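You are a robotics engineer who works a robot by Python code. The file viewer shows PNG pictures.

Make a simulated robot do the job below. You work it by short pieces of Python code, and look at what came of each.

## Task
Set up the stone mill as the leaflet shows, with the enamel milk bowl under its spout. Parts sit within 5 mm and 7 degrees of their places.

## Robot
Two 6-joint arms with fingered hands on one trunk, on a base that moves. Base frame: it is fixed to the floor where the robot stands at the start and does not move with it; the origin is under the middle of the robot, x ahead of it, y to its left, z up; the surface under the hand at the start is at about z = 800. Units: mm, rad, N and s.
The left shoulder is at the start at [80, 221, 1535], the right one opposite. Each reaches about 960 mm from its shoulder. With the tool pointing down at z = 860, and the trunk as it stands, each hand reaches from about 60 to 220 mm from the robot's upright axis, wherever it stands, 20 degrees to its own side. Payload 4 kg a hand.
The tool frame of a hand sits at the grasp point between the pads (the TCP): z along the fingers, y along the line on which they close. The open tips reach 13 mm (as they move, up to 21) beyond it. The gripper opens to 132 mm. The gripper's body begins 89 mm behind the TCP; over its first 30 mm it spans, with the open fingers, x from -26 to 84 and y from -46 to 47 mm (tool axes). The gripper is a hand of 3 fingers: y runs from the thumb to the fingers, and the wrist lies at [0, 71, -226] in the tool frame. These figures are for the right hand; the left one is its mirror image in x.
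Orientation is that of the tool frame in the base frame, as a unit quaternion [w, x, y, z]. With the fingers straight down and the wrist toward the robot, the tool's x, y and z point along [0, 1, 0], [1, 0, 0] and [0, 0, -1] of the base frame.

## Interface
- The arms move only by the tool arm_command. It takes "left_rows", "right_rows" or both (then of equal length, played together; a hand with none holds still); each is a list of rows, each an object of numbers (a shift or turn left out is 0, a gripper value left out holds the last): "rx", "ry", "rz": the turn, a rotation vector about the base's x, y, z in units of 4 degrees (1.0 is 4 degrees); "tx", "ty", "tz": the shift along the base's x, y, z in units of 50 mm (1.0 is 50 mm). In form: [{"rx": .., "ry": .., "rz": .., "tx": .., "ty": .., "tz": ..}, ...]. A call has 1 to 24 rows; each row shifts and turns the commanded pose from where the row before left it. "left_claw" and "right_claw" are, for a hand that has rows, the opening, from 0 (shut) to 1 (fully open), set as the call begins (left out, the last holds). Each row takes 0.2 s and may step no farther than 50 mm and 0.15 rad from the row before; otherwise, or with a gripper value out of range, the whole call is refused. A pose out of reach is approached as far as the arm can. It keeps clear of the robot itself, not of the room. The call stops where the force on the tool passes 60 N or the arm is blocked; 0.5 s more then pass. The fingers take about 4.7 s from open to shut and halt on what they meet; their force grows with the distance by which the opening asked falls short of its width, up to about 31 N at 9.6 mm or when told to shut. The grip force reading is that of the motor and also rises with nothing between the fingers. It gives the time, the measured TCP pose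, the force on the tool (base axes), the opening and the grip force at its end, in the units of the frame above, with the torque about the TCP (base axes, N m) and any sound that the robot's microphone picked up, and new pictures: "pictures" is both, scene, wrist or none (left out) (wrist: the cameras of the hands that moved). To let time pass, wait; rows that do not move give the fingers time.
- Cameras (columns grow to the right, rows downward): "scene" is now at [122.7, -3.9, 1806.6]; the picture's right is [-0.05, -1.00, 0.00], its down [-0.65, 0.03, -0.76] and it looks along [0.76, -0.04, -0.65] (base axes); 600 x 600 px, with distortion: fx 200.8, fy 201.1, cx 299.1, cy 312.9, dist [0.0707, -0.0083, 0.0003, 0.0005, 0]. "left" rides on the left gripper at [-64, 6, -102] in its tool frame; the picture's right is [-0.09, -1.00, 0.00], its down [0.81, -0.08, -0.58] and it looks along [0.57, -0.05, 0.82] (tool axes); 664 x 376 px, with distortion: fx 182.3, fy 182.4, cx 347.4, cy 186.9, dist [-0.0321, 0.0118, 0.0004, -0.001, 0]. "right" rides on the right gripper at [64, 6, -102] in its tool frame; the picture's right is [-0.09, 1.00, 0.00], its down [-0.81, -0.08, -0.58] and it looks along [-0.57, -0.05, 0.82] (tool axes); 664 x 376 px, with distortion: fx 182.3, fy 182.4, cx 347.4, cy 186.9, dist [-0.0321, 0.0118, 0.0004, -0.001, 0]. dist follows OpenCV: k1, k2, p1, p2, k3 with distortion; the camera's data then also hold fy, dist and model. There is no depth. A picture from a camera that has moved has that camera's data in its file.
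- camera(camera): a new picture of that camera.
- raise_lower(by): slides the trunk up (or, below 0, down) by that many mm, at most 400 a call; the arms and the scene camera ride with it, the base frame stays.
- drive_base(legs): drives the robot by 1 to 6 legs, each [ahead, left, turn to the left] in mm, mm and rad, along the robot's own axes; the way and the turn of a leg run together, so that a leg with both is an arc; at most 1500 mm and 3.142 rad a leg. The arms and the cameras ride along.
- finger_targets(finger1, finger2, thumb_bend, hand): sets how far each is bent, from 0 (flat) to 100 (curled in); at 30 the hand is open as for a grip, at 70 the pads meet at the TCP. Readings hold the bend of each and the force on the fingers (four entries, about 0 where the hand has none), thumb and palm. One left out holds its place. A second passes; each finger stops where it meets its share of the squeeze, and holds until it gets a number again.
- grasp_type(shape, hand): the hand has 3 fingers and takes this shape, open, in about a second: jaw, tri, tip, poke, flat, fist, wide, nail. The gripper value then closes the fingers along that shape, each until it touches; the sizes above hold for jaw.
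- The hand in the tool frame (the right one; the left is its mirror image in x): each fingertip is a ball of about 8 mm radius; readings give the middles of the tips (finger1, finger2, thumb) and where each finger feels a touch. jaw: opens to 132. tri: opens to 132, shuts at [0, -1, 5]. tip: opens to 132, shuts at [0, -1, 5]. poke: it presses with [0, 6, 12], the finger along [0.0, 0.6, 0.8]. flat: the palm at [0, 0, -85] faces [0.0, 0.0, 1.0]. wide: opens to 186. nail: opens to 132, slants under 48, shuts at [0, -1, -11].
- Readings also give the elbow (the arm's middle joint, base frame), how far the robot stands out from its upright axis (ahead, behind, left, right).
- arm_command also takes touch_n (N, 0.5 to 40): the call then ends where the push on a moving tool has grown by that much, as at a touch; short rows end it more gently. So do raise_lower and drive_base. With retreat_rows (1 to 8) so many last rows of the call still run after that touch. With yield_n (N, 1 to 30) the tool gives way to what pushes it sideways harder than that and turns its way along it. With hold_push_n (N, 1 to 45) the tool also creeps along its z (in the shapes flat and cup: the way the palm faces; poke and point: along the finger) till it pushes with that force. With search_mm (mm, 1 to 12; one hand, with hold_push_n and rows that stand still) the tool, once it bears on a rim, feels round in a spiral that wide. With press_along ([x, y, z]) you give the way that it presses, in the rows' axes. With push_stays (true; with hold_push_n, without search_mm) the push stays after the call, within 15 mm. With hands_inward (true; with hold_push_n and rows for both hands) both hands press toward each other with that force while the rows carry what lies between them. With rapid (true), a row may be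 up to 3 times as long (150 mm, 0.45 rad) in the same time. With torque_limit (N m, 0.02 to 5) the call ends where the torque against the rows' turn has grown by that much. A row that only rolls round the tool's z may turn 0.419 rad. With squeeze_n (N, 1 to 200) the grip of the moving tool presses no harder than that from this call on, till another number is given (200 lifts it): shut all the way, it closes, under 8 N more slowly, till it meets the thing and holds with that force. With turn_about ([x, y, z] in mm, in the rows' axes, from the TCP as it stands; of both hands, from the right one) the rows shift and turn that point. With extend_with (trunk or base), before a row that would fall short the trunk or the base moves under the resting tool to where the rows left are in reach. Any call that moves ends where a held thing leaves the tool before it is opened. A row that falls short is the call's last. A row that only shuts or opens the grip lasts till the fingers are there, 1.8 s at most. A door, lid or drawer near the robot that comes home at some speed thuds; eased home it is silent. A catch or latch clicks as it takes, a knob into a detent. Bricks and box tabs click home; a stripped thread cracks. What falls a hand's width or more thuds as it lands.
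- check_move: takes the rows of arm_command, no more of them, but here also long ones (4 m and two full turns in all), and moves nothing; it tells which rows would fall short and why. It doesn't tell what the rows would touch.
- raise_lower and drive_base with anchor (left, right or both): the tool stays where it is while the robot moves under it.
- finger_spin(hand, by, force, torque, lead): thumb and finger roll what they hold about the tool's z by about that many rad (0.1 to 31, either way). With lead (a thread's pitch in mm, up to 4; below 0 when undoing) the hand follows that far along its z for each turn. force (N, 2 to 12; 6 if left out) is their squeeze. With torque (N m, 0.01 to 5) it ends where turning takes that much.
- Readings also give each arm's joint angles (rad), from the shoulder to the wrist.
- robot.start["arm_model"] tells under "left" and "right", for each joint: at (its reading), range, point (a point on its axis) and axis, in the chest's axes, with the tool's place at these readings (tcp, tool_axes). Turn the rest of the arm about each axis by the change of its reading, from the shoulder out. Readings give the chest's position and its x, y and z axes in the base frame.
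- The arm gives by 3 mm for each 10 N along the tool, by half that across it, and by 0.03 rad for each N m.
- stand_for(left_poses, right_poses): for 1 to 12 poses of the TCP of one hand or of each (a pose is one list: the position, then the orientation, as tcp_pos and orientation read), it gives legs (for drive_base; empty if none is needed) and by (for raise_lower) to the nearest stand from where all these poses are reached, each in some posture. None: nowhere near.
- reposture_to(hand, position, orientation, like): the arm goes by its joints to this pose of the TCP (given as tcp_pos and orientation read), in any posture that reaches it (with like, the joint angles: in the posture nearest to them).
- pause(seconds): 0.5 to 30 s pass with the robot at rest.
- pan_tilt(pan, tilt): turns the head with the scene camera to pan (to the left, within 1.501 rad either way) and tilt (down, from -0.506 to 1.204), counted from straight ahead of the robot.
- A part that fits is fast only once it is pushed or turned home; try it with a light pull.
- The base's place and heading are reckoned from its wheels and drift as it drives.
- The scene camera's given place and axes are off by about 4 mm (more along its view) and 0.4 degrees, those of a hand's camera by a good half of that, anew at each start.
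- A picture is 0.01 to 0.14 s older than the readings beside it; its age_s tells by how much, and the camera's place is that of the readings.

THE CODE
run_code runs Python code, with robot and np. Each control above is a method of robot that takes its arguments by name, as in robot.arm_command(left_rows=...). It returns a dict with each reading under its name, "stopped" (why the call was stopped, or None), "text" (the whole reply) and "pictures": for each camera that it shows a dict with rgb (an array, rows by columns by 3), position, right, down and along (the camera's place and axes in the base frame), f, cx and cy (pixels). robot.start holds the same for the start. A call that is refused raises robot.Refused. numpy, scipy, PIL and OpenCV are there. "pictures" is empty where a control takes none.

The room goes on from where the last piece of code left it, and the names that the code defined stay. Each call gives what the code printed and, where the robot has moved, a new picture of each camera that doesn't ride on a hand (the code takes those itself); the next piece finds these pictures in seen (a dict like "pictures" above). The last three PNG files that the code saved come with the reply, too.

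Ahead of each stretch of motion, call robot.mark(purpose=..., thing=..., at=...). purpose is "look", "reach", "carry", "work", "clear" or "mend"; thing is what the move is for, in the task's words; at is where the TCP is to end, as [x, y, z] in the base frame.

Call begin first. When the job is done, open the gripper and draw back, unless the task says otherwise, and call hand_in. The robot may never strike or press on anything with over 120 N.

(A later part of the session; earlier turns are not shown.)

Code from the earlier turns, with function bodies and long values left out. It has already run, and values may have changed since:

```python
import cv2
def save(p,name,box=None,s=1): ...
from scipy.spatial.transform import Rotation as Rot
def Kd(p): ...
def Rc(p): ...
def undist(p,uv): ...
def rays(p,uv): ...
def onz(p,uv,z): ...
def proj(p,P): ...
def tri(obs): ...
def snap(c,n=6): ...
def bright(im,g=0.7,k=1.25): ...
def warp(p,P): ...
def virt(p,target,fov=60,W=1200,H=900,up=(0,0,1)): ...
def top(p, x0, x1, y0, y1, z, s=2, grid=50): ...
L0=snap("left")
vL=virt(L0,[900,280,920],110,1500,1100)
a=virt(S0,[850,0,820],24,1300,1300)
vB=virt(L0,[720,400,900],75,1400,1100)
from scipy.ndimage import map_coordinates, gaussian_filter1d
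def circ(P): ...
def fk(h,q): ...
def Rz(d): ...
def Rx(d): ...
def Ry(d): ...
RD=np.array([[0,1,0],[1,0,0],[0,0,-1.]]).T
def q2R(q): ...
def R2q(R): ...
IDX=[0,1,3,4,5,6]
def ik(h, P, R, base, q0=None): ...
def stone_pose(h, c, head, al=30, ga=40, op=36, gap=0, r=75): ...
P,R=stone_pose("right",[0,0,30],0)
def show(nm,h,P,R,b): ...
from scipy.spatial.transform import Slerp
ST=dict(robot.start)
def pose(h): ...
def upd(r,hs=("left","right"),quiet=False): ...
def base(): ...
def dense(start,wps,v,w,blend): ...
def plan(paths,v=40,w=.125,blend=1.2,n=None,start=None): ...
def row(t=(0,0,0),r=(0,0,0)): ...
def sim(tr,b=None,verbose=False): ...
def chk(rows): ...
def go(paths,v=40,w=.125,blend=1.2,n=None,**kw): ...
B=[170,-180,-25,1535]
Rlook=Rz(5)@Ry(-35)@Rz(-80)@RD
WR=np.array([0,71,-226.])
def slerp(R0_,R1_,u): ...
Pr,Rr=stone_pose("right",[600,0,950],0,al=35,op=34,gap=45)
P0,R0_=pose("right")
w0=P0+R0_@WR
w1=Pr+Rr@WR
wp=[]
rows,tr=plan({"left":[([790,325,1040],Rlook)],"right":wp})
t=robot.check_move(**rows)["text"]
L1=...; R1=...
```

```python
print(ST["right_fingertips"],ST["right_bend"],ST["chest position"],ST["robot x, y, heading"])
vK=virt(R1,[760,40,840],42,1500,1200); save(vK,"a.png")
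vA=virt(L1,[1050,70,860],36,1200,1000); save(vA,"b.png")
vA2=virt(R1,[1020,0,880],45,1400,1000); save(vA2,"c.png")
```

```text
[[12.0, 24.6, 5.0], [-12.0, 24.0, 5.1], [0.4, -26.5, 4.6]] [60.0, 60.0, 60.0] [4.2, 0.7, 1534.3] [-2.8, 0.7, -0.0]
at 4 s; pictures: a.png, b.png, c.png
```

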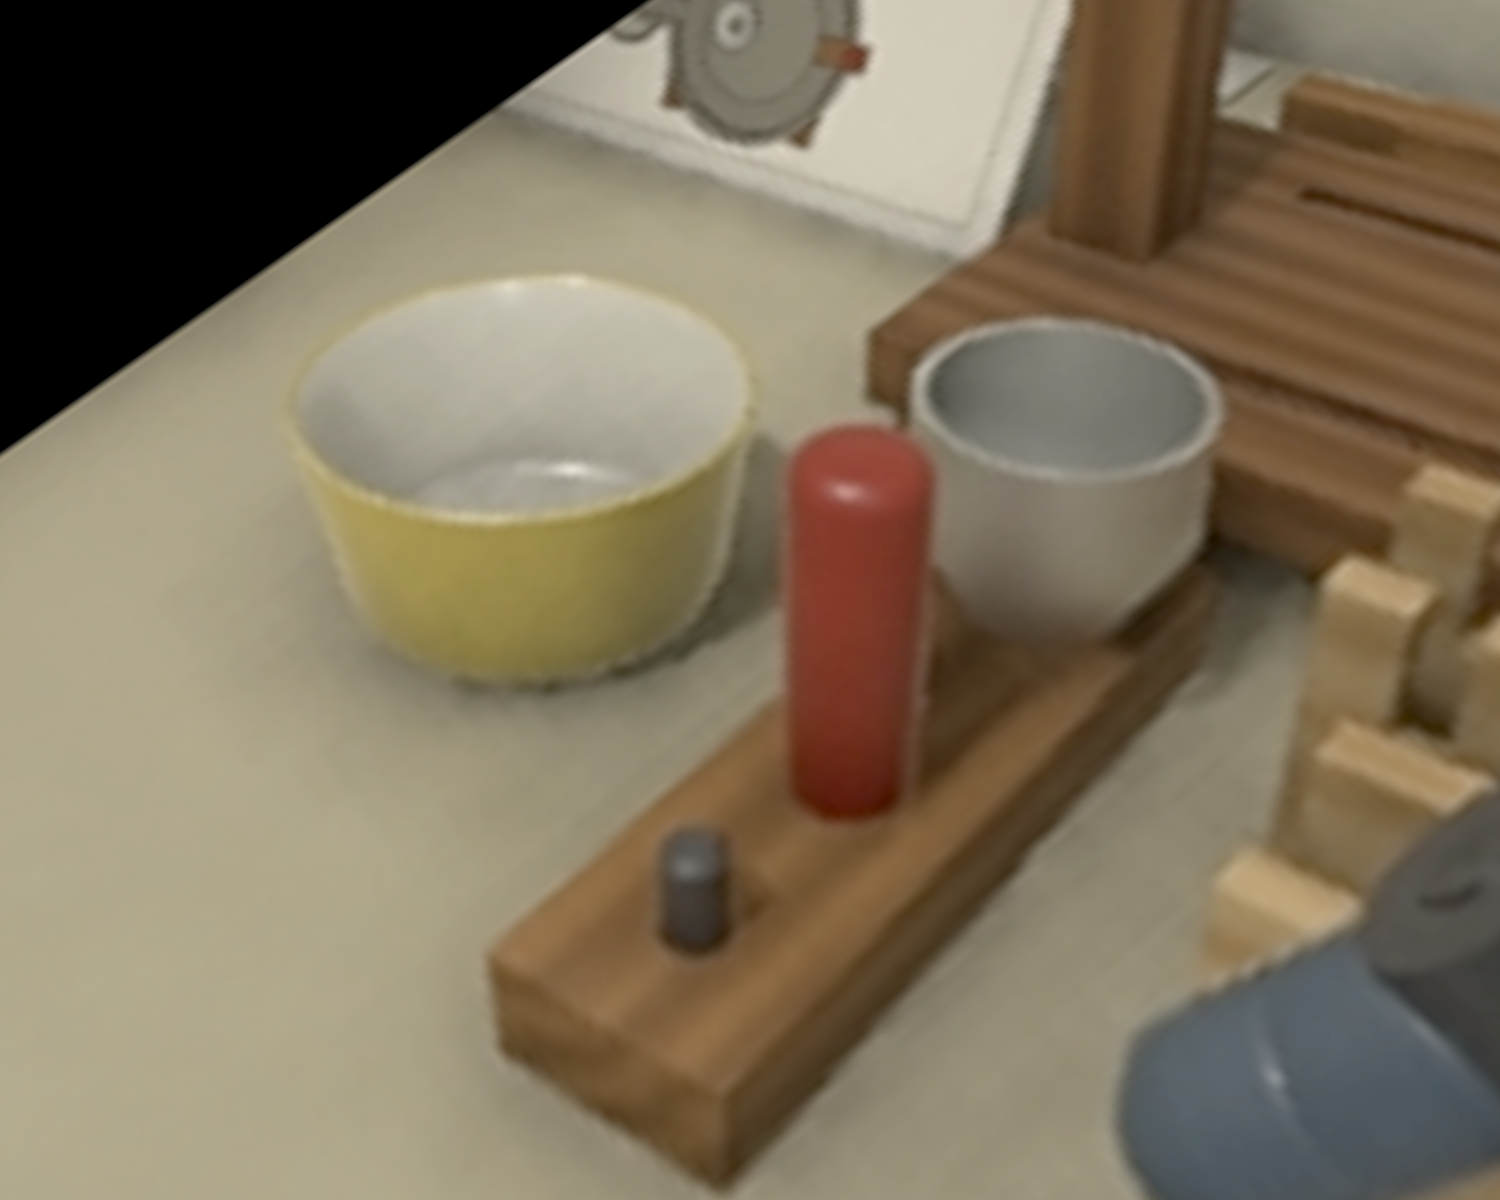

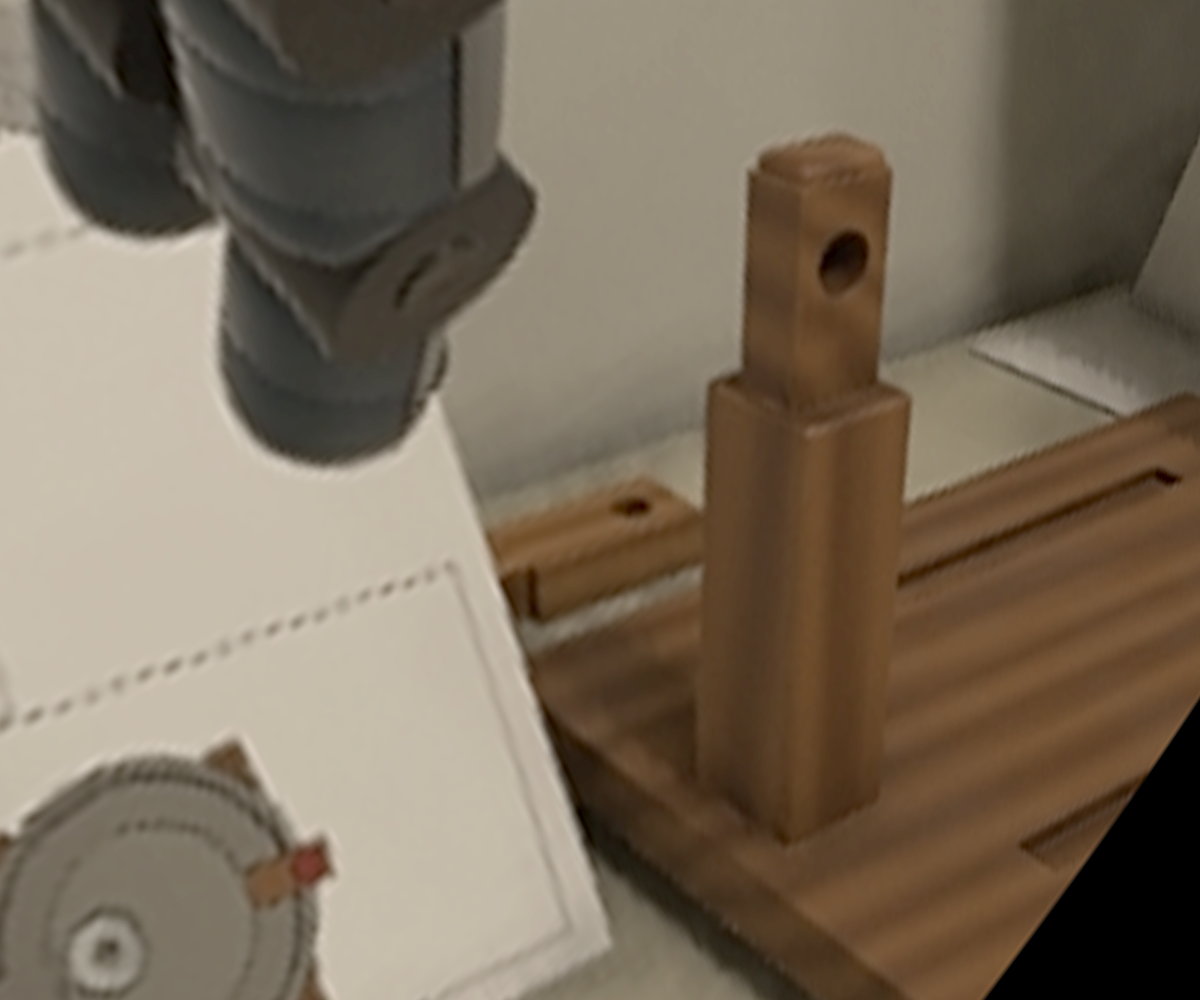

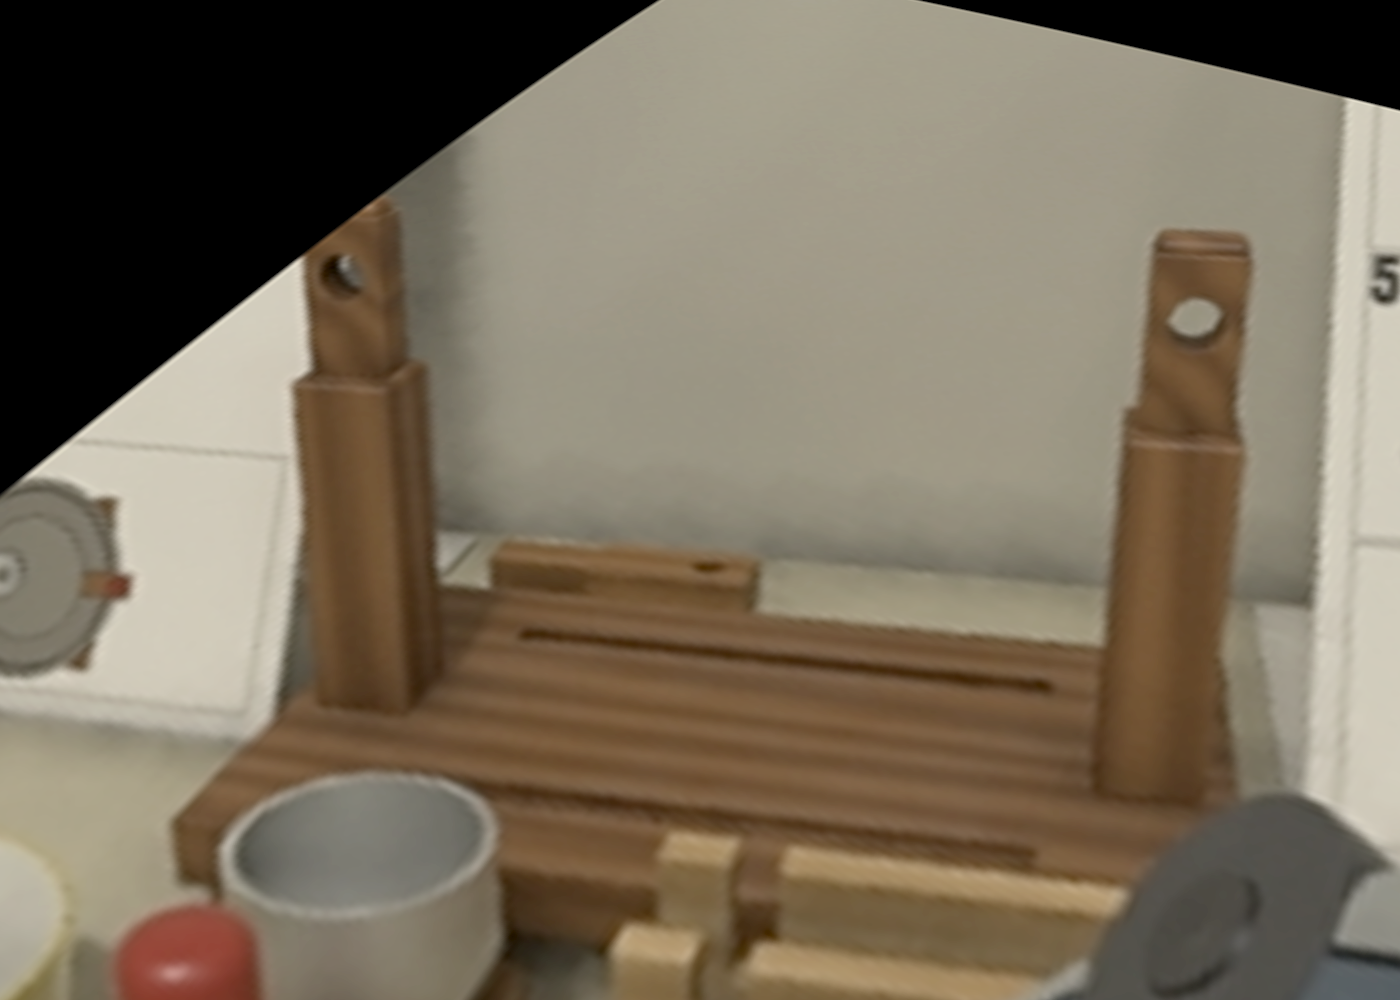

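```python
vLf=virt(L1,[985,345,945],80,1600,1100)
print("leaflet BR",tri([(vA,[612,942]),(vK,[975,268]),(vL,[996,712])]))
print("leaflet BL",tri([(vLf,[272,921]),(vL,[519,551])]))
print("arm hole",tri([(vA,[632,507]),(vA2,[709,567])]))
print("arm shoulder top",tri([(vA,[535,571]),(vA2,[587,572])]))
print("post hole",tri([(vA,[843,262]),(vA2,[340,274])]),"post foot",tri([(vA,[790,842]),(vA2,[316,706])]))
print("rack corners",tri([(vK,[500,1048]),(a,[580,1065])]),tri([(vK,[722,1192]),(a,[703,1062])]))
print("rack at 800",onz(vK,[[500,1048],[722,1192]],800))
for z in (818,820,822):print(z,onz(vK,[[490,957],[722,1095],[694,930],[846,785]],z).ravel())
for z in (838,840,842):print("pin top",z,onz(vK,[[694,848],[659,862],[730,862]],z).ravel())
for z in (886,890,894):print("handle top",z,onz(vK,[[861,455],[787,480],[935,480]],z).ravel())
hp=[[911,395],[960,340],[1060,316],[1170,343],[1224,405],[1180,460],[1070,482],[960,455]]
for z in (865,870,875,880):print("hopper",z,circ(onz(vK,hp,z)))
bw=[[287,410],[340,335],[440,287],[550,274],[680,305],[755,395],[710,462],[600,512],[490,522],[380,503]]
bl=np.array([[835,50],[850,120],[885,160],[930,172],[985,148],[1030,100],[1060,30]])/2.4-.3
for z in (845,850,855,860):print("bowl",z,circ(onz(vK,bw,z)),circ(onz(L0,bl,z)))
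print("arm at 820",onz(vA2,[[492,562],[503,543],[748,584],[760,558],[587,572]],820))
print("bed hole",tri([(vB,[699,492]),(L1,[1222/2.4,-3/2.4])]))
print("bin",onz(R1,np.array([[280,268],[355,270],[390,225]])/2.4,20))
```

```text
leaflet BR (array([954.87, 126.06, 806.28]), [0.3, 2.2, 2.5])
leaflet BL (array([914.62, 531.29, 816.48]), [4.2, 4.2])
arm hole (array([1104.8 ,   24.22,  820.41]), [0.4, 0.4])
arm shoulder top (array([1089.25,   67.87,  818.8 ]), [0.5, 0.5])
post hole (array([945.05,  80.21, 962.8 ]), [0.5, 0.5]) post foot (array([934.81,  92.91, 833.6 ]), [0.2, 0.2])
rack corners (array([676.88,  25.27, 795.07]), [1.1, 1.1]) (array([683.05, -20.8 , 788.6 ]), [2.1, 2.1])
rack at 800 [[675.57  22.33 800.  ]
 [679.33 -25.9  800.  ]]
818 [678.36  25.8  818.   683.04 -22.73 818.   705.68   4.39 818.   751.1    8.2  818.  ]
820 [677.23  24.32 820.   681.87 -23.83 820.   704.33   3.08 820.   749.37   6.86 820.  ]
822 [676.09  22.84 822.   680.7  -24.92 822.   702.98   1.77 822.   747.65   5.52 822.  ]
pin top 838 [705.49   3.73 838.   699.33   5.78 838.   707.03  -2.86 838.  ]
pin top 840 [704.02   2.31 840.   697.91   4.34 840.   705.54  -4.22 840.  ]
pin top 842 [702.55   0.89 842.   696.49   2.9  842.   704.06  -5.58 842.  ]
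handle top 886 [757.08  12.48 886.   743.12  16.8  886.   759.31  -1.37 886.  ]
handle top 890 [752.19   8.68 890.   738.54  12.9  890.   754.37  -4.86 890.  ]
handle top 894 [747.29   4.88 894.   733.96   9.   894.   749.43  -8.35 894.  ]
hopper 865 (array([826.59,  16.28,  30.78]), 0.9566312128145421)
hopper 870 (array([819.37,  11.93,  30.01]), 0.9322736212131075)
hopper 875 (array([812.16,   7.58,  29.24]), 0.9079207008433146)
hopper 880 (array([804.94,   3.23,  28.46]), 0.8835721230960734)
bowl 845 (array([779.17, 123.01,  50.58]), 0.8949405788067896) (array([774.2 , 112.68,  51.79]), 0.29044440361313845)
bowl 850 (array([773.7 , 116.64,  49.44]), 0.8734639037862518) (array([772.42, 113.58,  50.76]), 0.2846592678337244)
bowl 855 (array([768.23, 110.26,  48.29]), 0.8520566849073768) (array([770.65, 114.48,  49.74]), 0.2788753690299185)
bowl 860 (array([762.76, 103.88,  47.14]), 0.8307202046741021) (array([768.87, 115.37,  48.71]), 0.27309270988449774)
arm at 820 [[1085.74  105.42  820.  ]
 [1105.3   109.66  820.  ]
 [1095.41    5.85  820.  ]
 [1121.59    8.8   820.  ]
 [1087.71   67.05  820.  ]]
bed hole (array([717.8 , 386.28, 934.23]), [0.1, 0.1])
bin [[  4.89 507.36  20.  ]
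 [105.83 503.    20.  ]
 [167.78 602.72  20.  ]]
at 4 s; pictures: none, as the robot has not moved
```

```python
def leg(b1,b0=None):
    b0=b0 or base();th=np.radians(b1[2]-b0[2]);d=(Rz(-b0[2])@np.array([b1[0]-b0[0],b1[1]-b0[1],0]))[:2]
    if abs(th)>1e-4: d=np.linalg.solve(np.array([[np.sin(th),-(1-np.cos(th))],[1-np.cos(th),np.sin(th)]])/th,d)
    return [float(d[0]),float(d[1]),float(th)]
def pre(P,R,b1,b0=None):
    b0=b0 or base();M=Rz(b0[2]-b1[2]);return M@(np.array(P,float)-[b1[0],b1[1],0])+[b0[0],b0[1],0],M@R
B=[191,-189,-25,1535]
Rpin=Rz(-85)@RD
Pp,Rp=pre([700,3,935],Rpin,B);print(Pp,leg(B))
rows,tr=plan({"left":[([600,355,1005],slerp(pose("left")[1],Rp,.45)),(Pp,Rp)]},v=45);sim(tr);t=robot.check_move(**rows)["text"];print(t)
if "short" not in t:
    robot.mark(purpose="reach",thing="pivot pin of the stone mill",at=[700,3,935])
    upd(robot.arm_command(**rows,left_claw=40/132),("left",))
    upd(robot.drive_base(legs=[leg(B)]));print(base())
    L2=snap("left");R2=snap("right");S2=snap("scene")
    save(bright(L2["rgb"]),"a.png",None,2.4);save(bright(R2["rgb"]),"b.png",None,2.4)
```

```text
[377.37 389.82 935.  ] [232.1015869429773, -144.40012178243532, -0.4363323129985824]
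sim left rows 12 worst err 0.0 min margin 0.2 [ 0.31 -0.09  1.79 -0.7  -1.81 -1.5 ]
every row is in reach
left fingertips at the last pose, as now bent (base frame): [[403.0, 320.0, 932.0], [424.0, 332.0, 932.0], [339.0, 455.0, 932.0]]
t 7.1 stopped: None {"left joints allow a turn about the tool's z of": [1.396, -0.349]}
  left [375.4 388.6 937.4] [0.002, 0.965, 0.261, 0.002] F [ 0.2 -0.4 -0.6] T [-0.04  0.    0.02] w 40.1 gf 0.1 ff [0.0, 0.0, 0.0, 0.1, 0.0, 0.1] q [ 0.32 -0.1   1.8  -0.69 -1.8  -1.49]
t 10.0 stopped: None {}
  left [696.2   7.9 937.5] [0.003, 0.999, 0.051, 0.003] F [-0.9 -1.1  0.1] T [ 0.01  0.   -0.01] w 40.4 gf 0.0 ff [0.0, 0.1, 0.0, 0.0, 0.0, 0.0] q [ 0.32 -0.1   1.8  -0.7  -1.8  -1.49]
  right [ 673.2 -561.2  958.3] [0.01, 0.759, 0.488, 0.431] F [-0.5 -0.4 -0.9] T [-0.02 -0.01 -0.02] w 34.0 gf 0.2 ff [0.0, 0.0, 0.0, 0.1, 0.1, 0.0] q [ 0.16  0.27  1.25  0.63 -1.86 -0.33]
[192.1, -193.3, np.float64(-24.381361342745087), 1534.8]
at 10 s; pictures: scene, a.png, b.png
```

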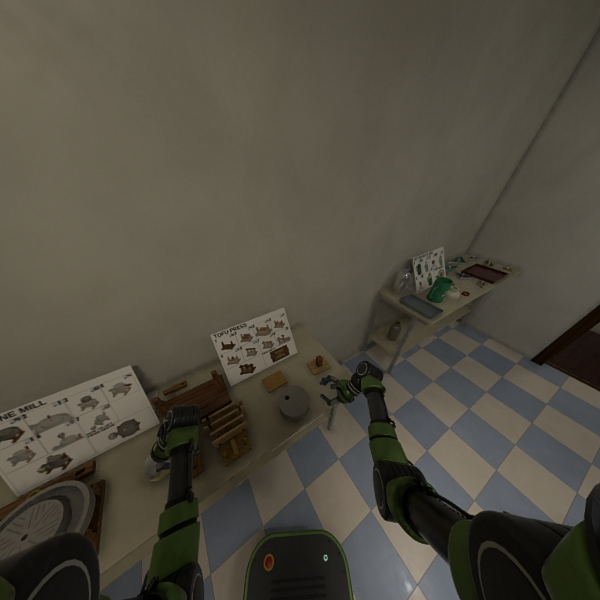

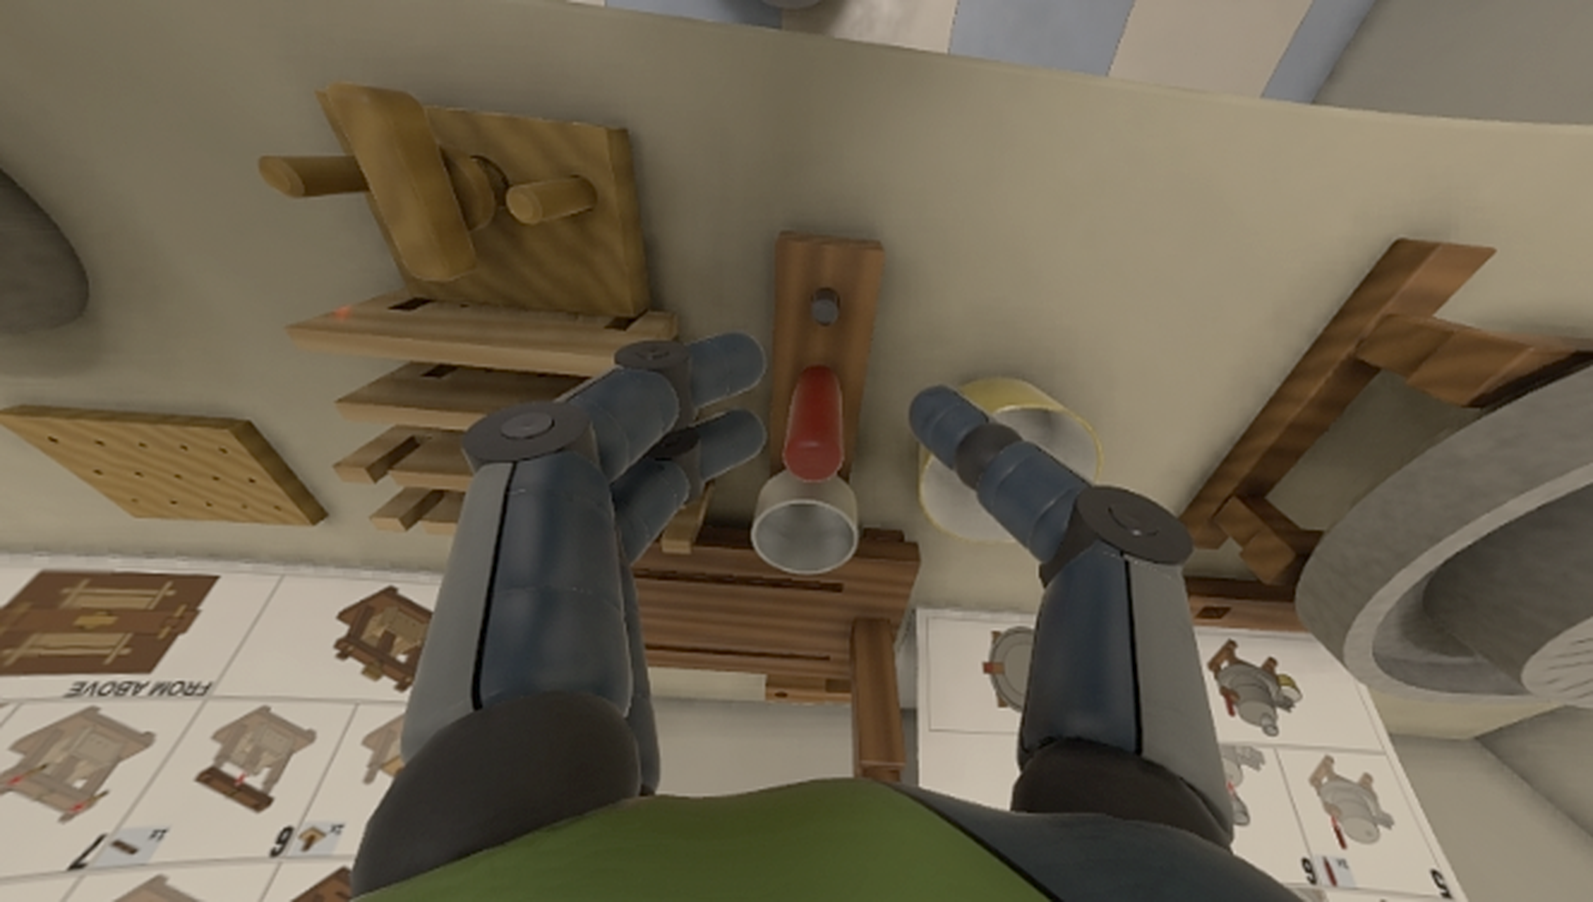

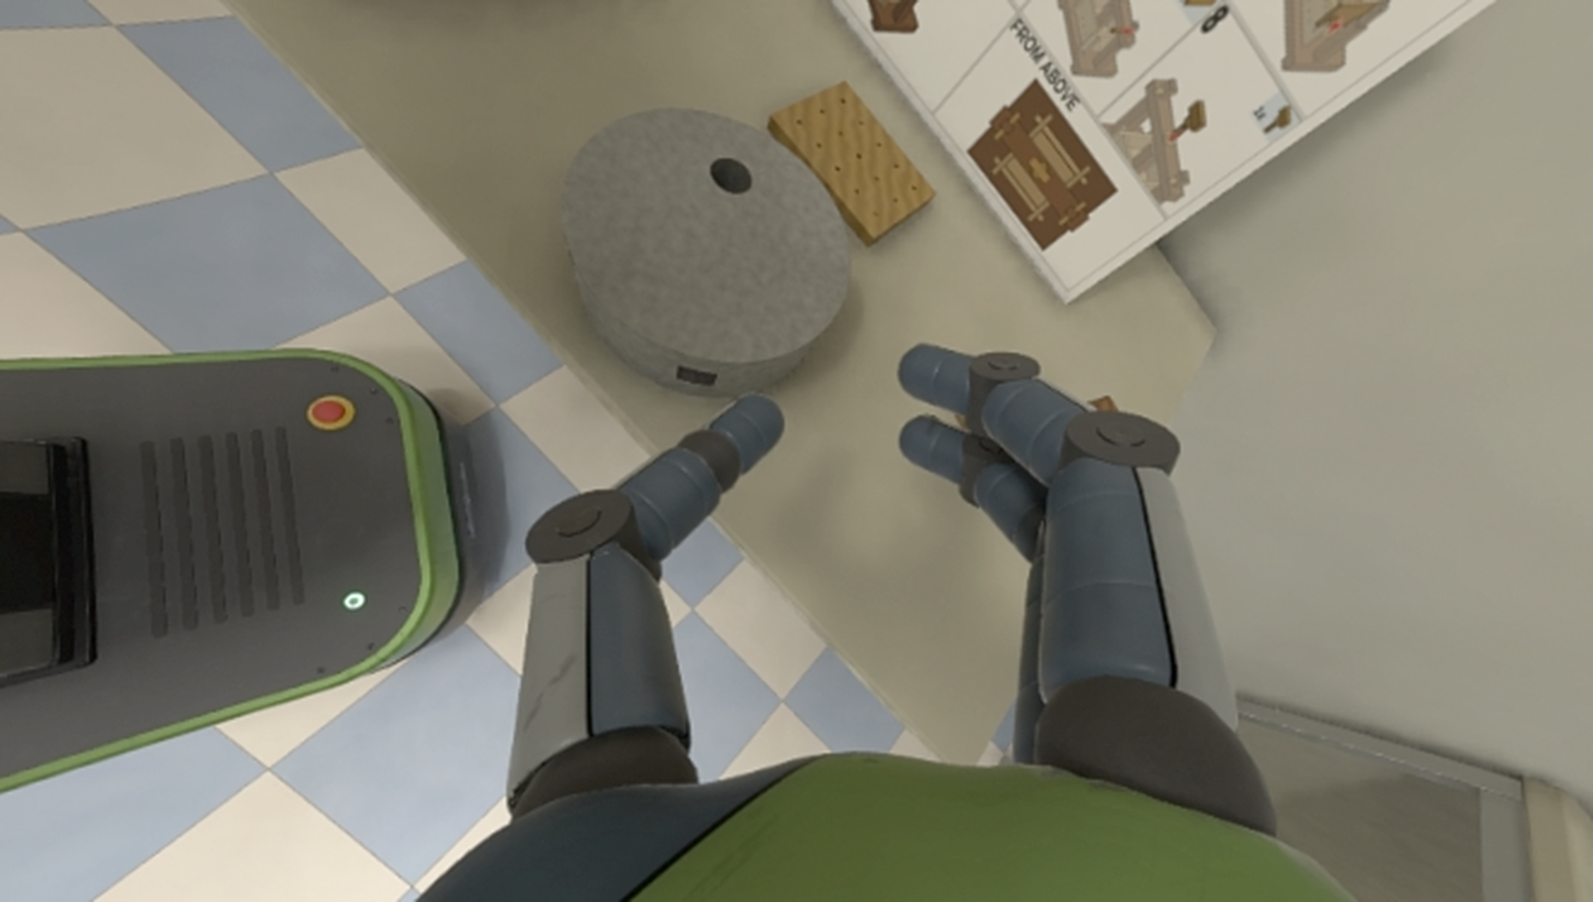

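```python
def tips(h):
    P,R=pose(h);return np.array(ST[h+"_fingertips"])@R.T+P
def draw(v,P,col=(0,255,0),closed=False):
    uv=proj(v,np.array(P,float).reshape(-1,3));v["rgb"]=np.ascontiguousarray(v["rgb"])
    if len(uv)==1: cv2.drawMarker(v["rgb"],tuple(int(round(x)) for x in uv[0]),col,cv2.MARKER_CROSS,14,1)
    else: cv2.polylines(v["rgb"],[np.round(uv*16).astype(np.int32)],closed,col,1,cv2.LINE_AA,4)
def ring(c,r,n=(0,0,1),N=72):
    n=np.array(n,float);n/=np.linalg.norm(n);a=np.cross([0,1,0],n) if abs(n[1])<.9 else np.cross(n,[1,0,0]);a/=np.linalg.norm(a);b=np.cross(n,a)
    t=np.linspace(0,2*np.pi,N,endpoint=False);return np.array(c,float)+r*(np.outer(np.cos(t),a)+np.outer(np.sin(t),b))
def drawtips(v,h,r=8):
    for t in tips(h): draw(v,ring(t,r,t-v["position"]),(0,255,255),True)
def keep(p,h): p["tcp"]=pose(h);p["tips"]=tips(h);return p
keep(L2,"left");keep(R2,"right")
v=virt(L2,[704,3,900],50,1400,1200,up=(1,0,0));drawtips(v,"left")
for z in (820,840): draw(v,ring([704,3,z],5.5),closed=True)
save(v,"a.png");vP=v
v=virt(R2,[715,-490,870],66,1400,1200,up=(0,0,1));drawtips(v,"right");draw(v,ring([735,-443,860],74),closed=True);draw(v,ring([735,-443,800],74),closed=True);save(v,"b.png");vS=v
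print(ST["left_fingertips"],ST["right_fingertips"])
```

```text
[[-12.1, 27.6, 5.5], [12.3, 28.0, 5.7], [0.4, -28.6, 3.1]] [[12.0, 24.6, 5.0], [-12.0, 24.0, 5.1], [0.4, -26.5, 4.6]]
at 10 s; pictures: a.png, b.png
```

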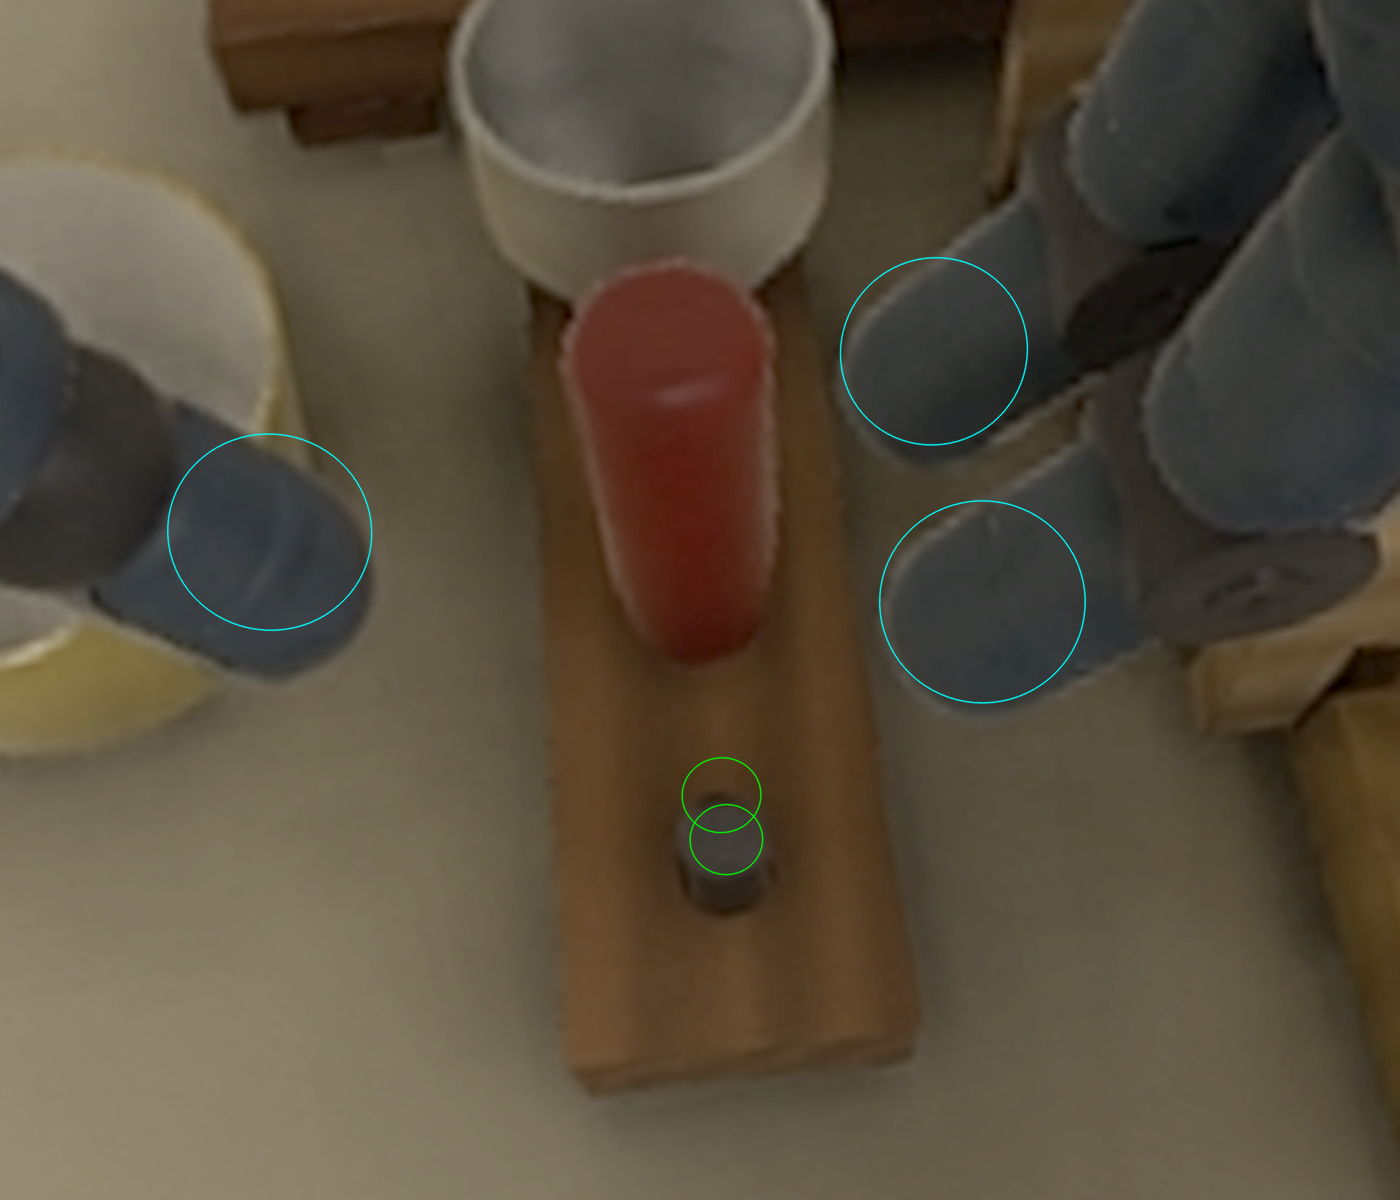

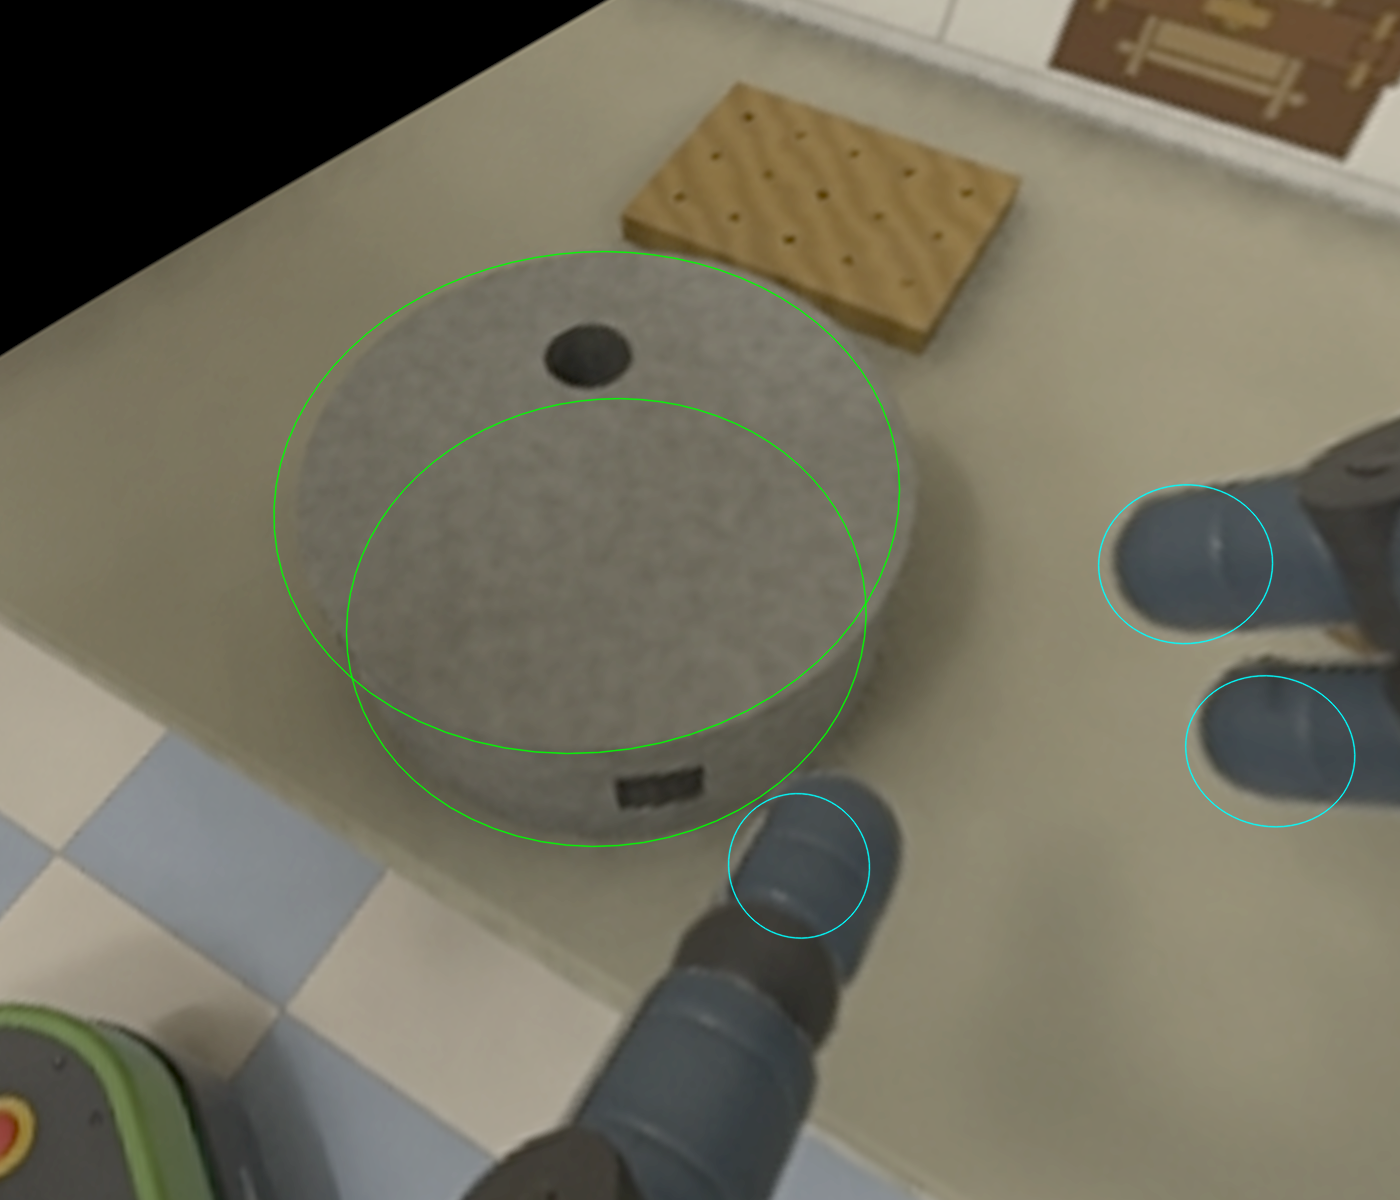

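```python
print(onz(vP,[720,832],840),onz(vP,[726,876],820),onz(vP,[667,340],890))
pin=onz(vP,[720,832],840)+[1,0,0]
G=pin-Rpin@np.array([0,2.5,0]);print(G)
robot.mark(purpose="reach",thing="pivot pin of the stone mill",at=[float(G[0]),float(G[1]),840])
go({"left":[([G[0],G[1],862],Rpin)]},v=30,left_claw=26/132)
L3=keep(snap("left"),"left")
v=virt(L3,[700,3,845],36,1400,1200,up=(1,0,0));drawtips(v,"left")
for z in (820,840): draw(v,ring([pin[0]-1,pin[1],z],6),closed=True)
save(v,"a.png");vP2=v;print(ST["left_fingertips"])
```

```text
[698.52   3.17 840.  ] [698.21   3.01 820.  ] [744.88   7.53 890.  ]
[699.31   5.66 840.  ]
t 11.6 stopped: None {"left joints allow a turn about the tool's z of": [1.396, -0.698]}
  left [698.9   4.6 862.2] [0.003, 0.999, 0.044, 0.001] F [ 0.1 -1.  -0.1] T [-0.01 -0.03  0.01] w 24.4 gf 0.1 ff [0.1, 0.1, 0.1, 0.0, 0.1, 0.0] q [ 0.31 -0.07  1.55 -0.68 -1.62 -1.36]
[[-12.3, 20.7, 5.7], [11.9, 20.5, 6.1], [-0.2, -22.0, 4.2]]
at 12 s; pictures: scene, a.png
```

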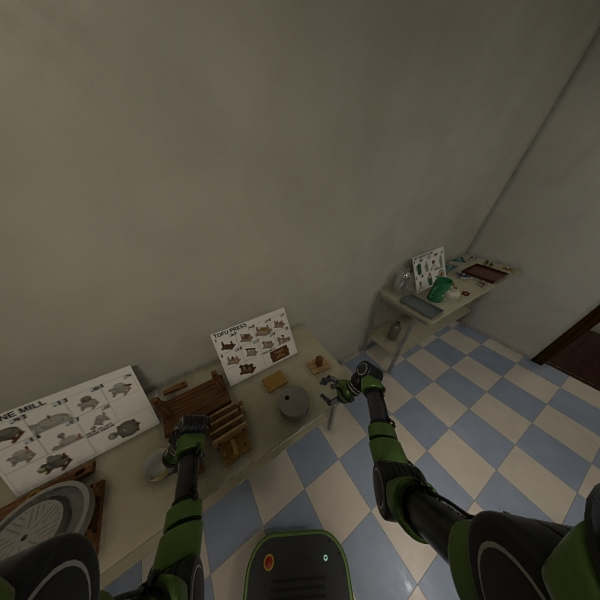

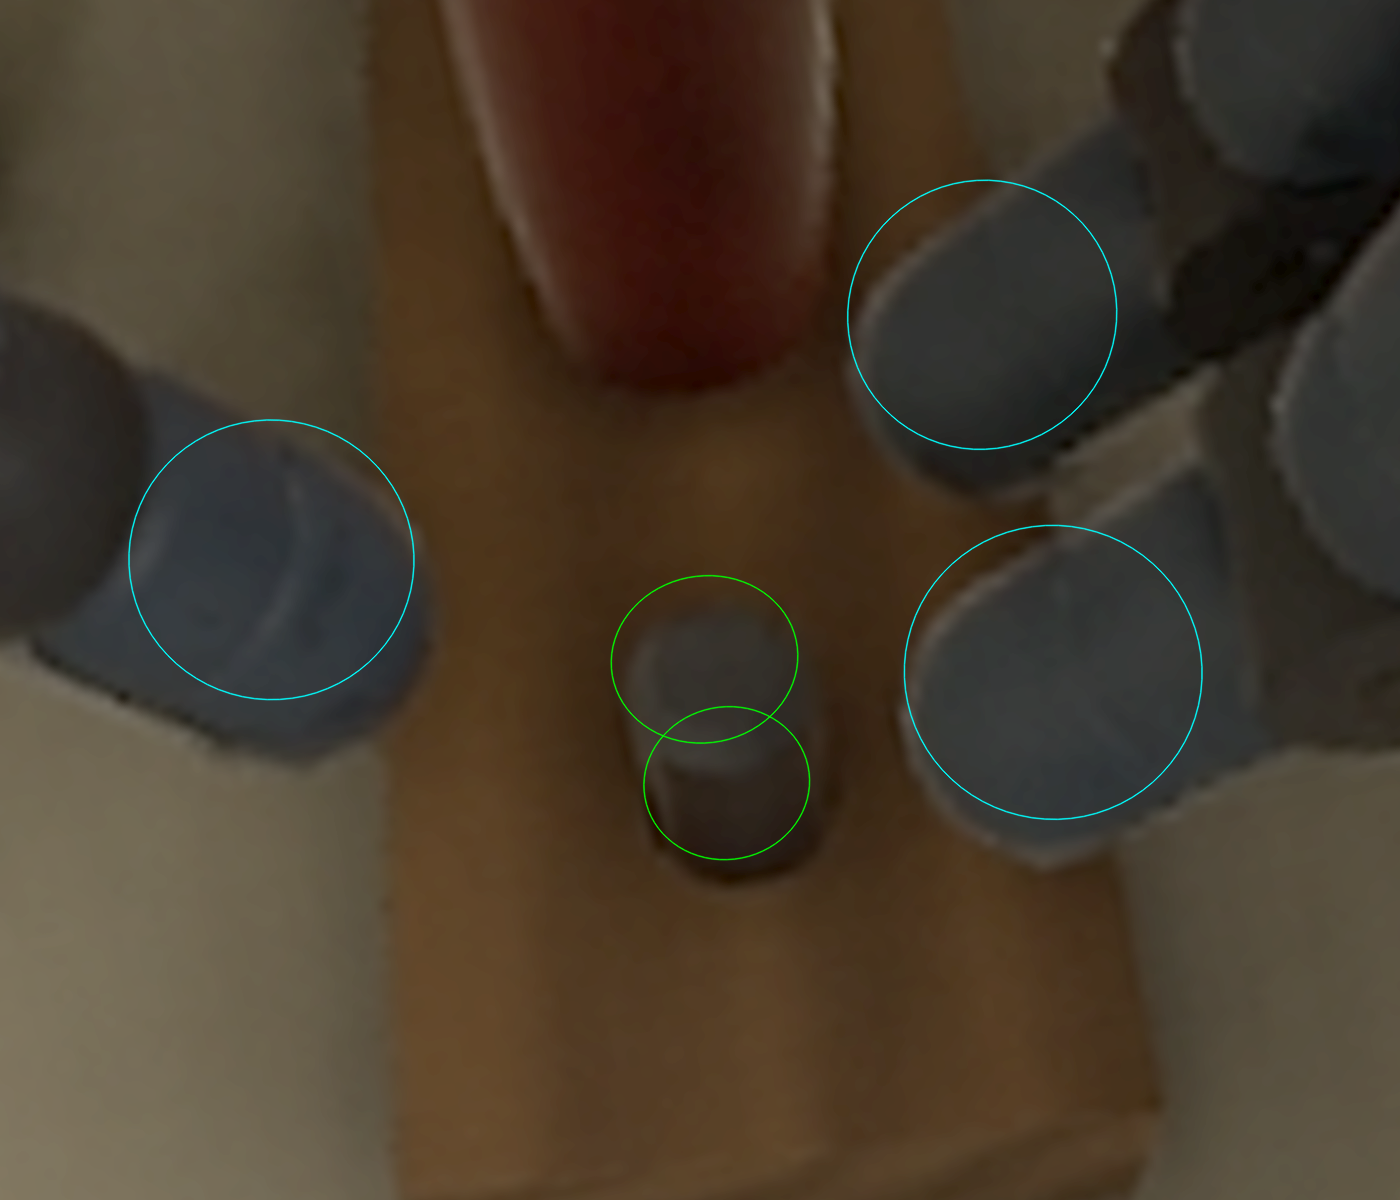

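```python
print(tri([(vP,[720,832]),(vP2,[718,688])]),tri([(vP,[726,915]),(vP2,[738,886])]),tri([(vP,[920,1020]),(vP2,[1165,1105])]))
def sweep(pa,pb,c,half,zs,step=1.):
    # photo-consistency of a horizontal patch seen along pa's ray through c
    out=[];o=np.array(pa["position"]);d=np.array(c,float)-o
    g=np.arange(-half,half+.1,step);X,Y=np.meshgrid(g,g)
    for z in zs:
        k=(z-o[2])/d[2];P=np.stack([X*k,Y*k,0*X],-1)+o+d*k
        A=warp(pa,P).astype(float);Bb=warp(pb,P).astype(float)
        A=np.log(A+5);Bb=np.log(Bb+5)
        A-=cv2.GaussianBlur(A,(0,0),4);Bb-=cv2.GaussianBlur(Bb,(0,0),4)
        out.append((A*Bb).sum()/np.sqrt((A*A).sum()*(Bb*Bb).sum()))
    i=int(np.argmax(out));return zs[i],round(out[i],2)
zs=np.arange(785,835,.5)
print("rack front",sweep(L2,L3,[675,0,820],12,zs),sweep(L2,L3,[675,24,820],10,zs),sweep(L2,L3,[677,-22,820],10,zs))
c=onz(L2,np.array([1400,238])/2.4,800);print("mill foot",c,sweep(L2,L3,c,10,zs))
c=onz(L2,np.array([625,128])/2.4,800);print("board corner",c,sweep(L2,L3,c,10,zs))
save(bright(L3["rgb"]),"a.png",None,2.4)
```

```text
(array([703.34,   3.5 , 825.43]), [0.2, 0.2]) (array([696.9 ,   3.52, 802.98]), [0.1, 0.1]) (array([680.02, -27.3 , 800.65]), [1.2, 1.2])
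rack front (np.float64(785.0), np.float64(0.66)) (np.float64(787.5), np.float64(0.71)) (np.float64(785.5), np.float64(0.53))
code15:12: RuntimeWarning: invalid value encountered in scalar divide
  out.append((A*Bb).sum()/np.sqrt((A*A).sum()*(Bb*Bb).sum()))
mill foot [616.36 281.76 800.  ] (np.float64(785.0), np.float64(nan))
board corner [646.51 -97.97 800.  ] (np.float64(801.0), np.float64(0.61))
at 12 s; pictures: a.png
```

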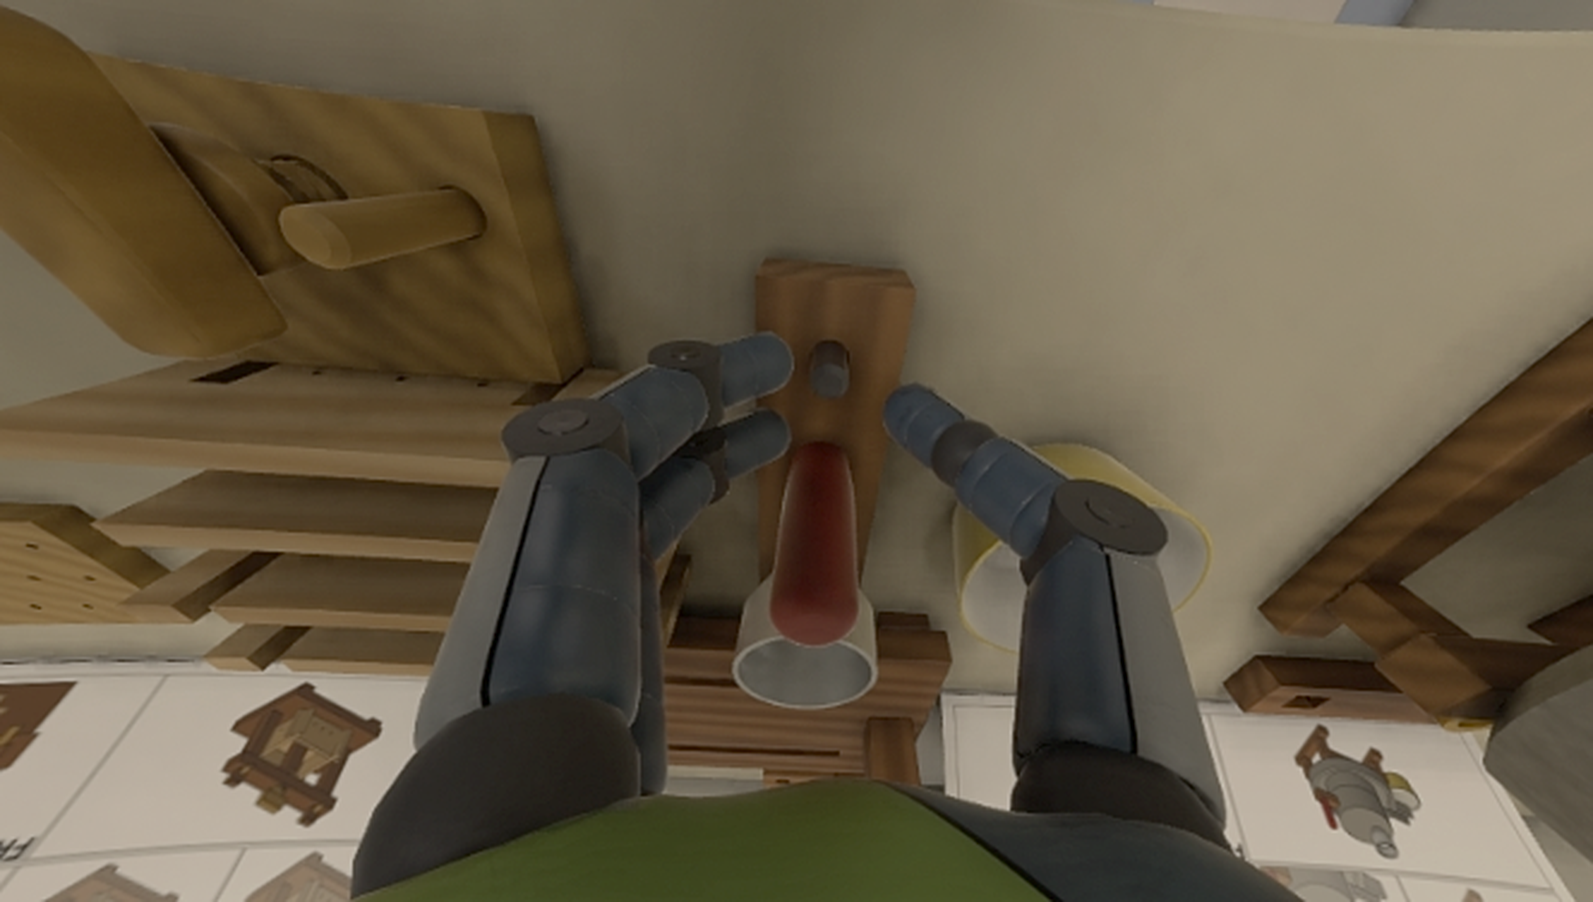

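```python
A=top(L2,630,800,-130,50,820,4.5,10);Bb=top(L3,630,800,-130,50,820,4.5,10)
save(np.hstack([A,Bb]),"a.png")
def prof(p,P0,P1,n=200,wid=None,ch=None):
    t=np.linspace(0,1,n);P=np.array(P0,float)+np.outer(t,np.array(P1,float)-P0)
    P=P[None] if wid is None else P[None]+np.linspace(-1,1,15)[:,None,None]*np.array(wid,float)
    return warp(p,P).astype(float).mean(0)
for p in (L2,L3):
    pr=prof(p,[684,-40,820],[678,40,820],801,[4,.3,0]);g=np.gradient(gaussian_filter1d(pr[:,1],3))
    i0=np.argmin(g[:250]);i1=550+np.argmax(g[550:]);print(p["position"],i0/10-40,i1/10-40,(i1-i0)/10)
    P,R=p["tcp"];print("cam in tool",R.T@(p["position"]-P),np.round(R.T@Rc(p),4).tolist())
```

```text
[ 633.3   -3.8 1039.1] -24.2 27.900000000000006 52.1
cam in tool [ -63.19    5.87 -101.93] [[-0.0928, 0.814, 0.5734], [-0.9957, -0.0761, -0.0531], [0.0004, -0.5759, 0.8175]]
[636.4  -6.7 963. ] -25.0 26.700000000000003 51.7
cam in tool [ -63.08    6.37 -100.87] [[-0.0938, 0.8161, 0.5703], [-0.9956, -0.0758, -0.0554], [-0.002, -0.5729, 0.8196]]
at 12 s; pictures: a.png
```

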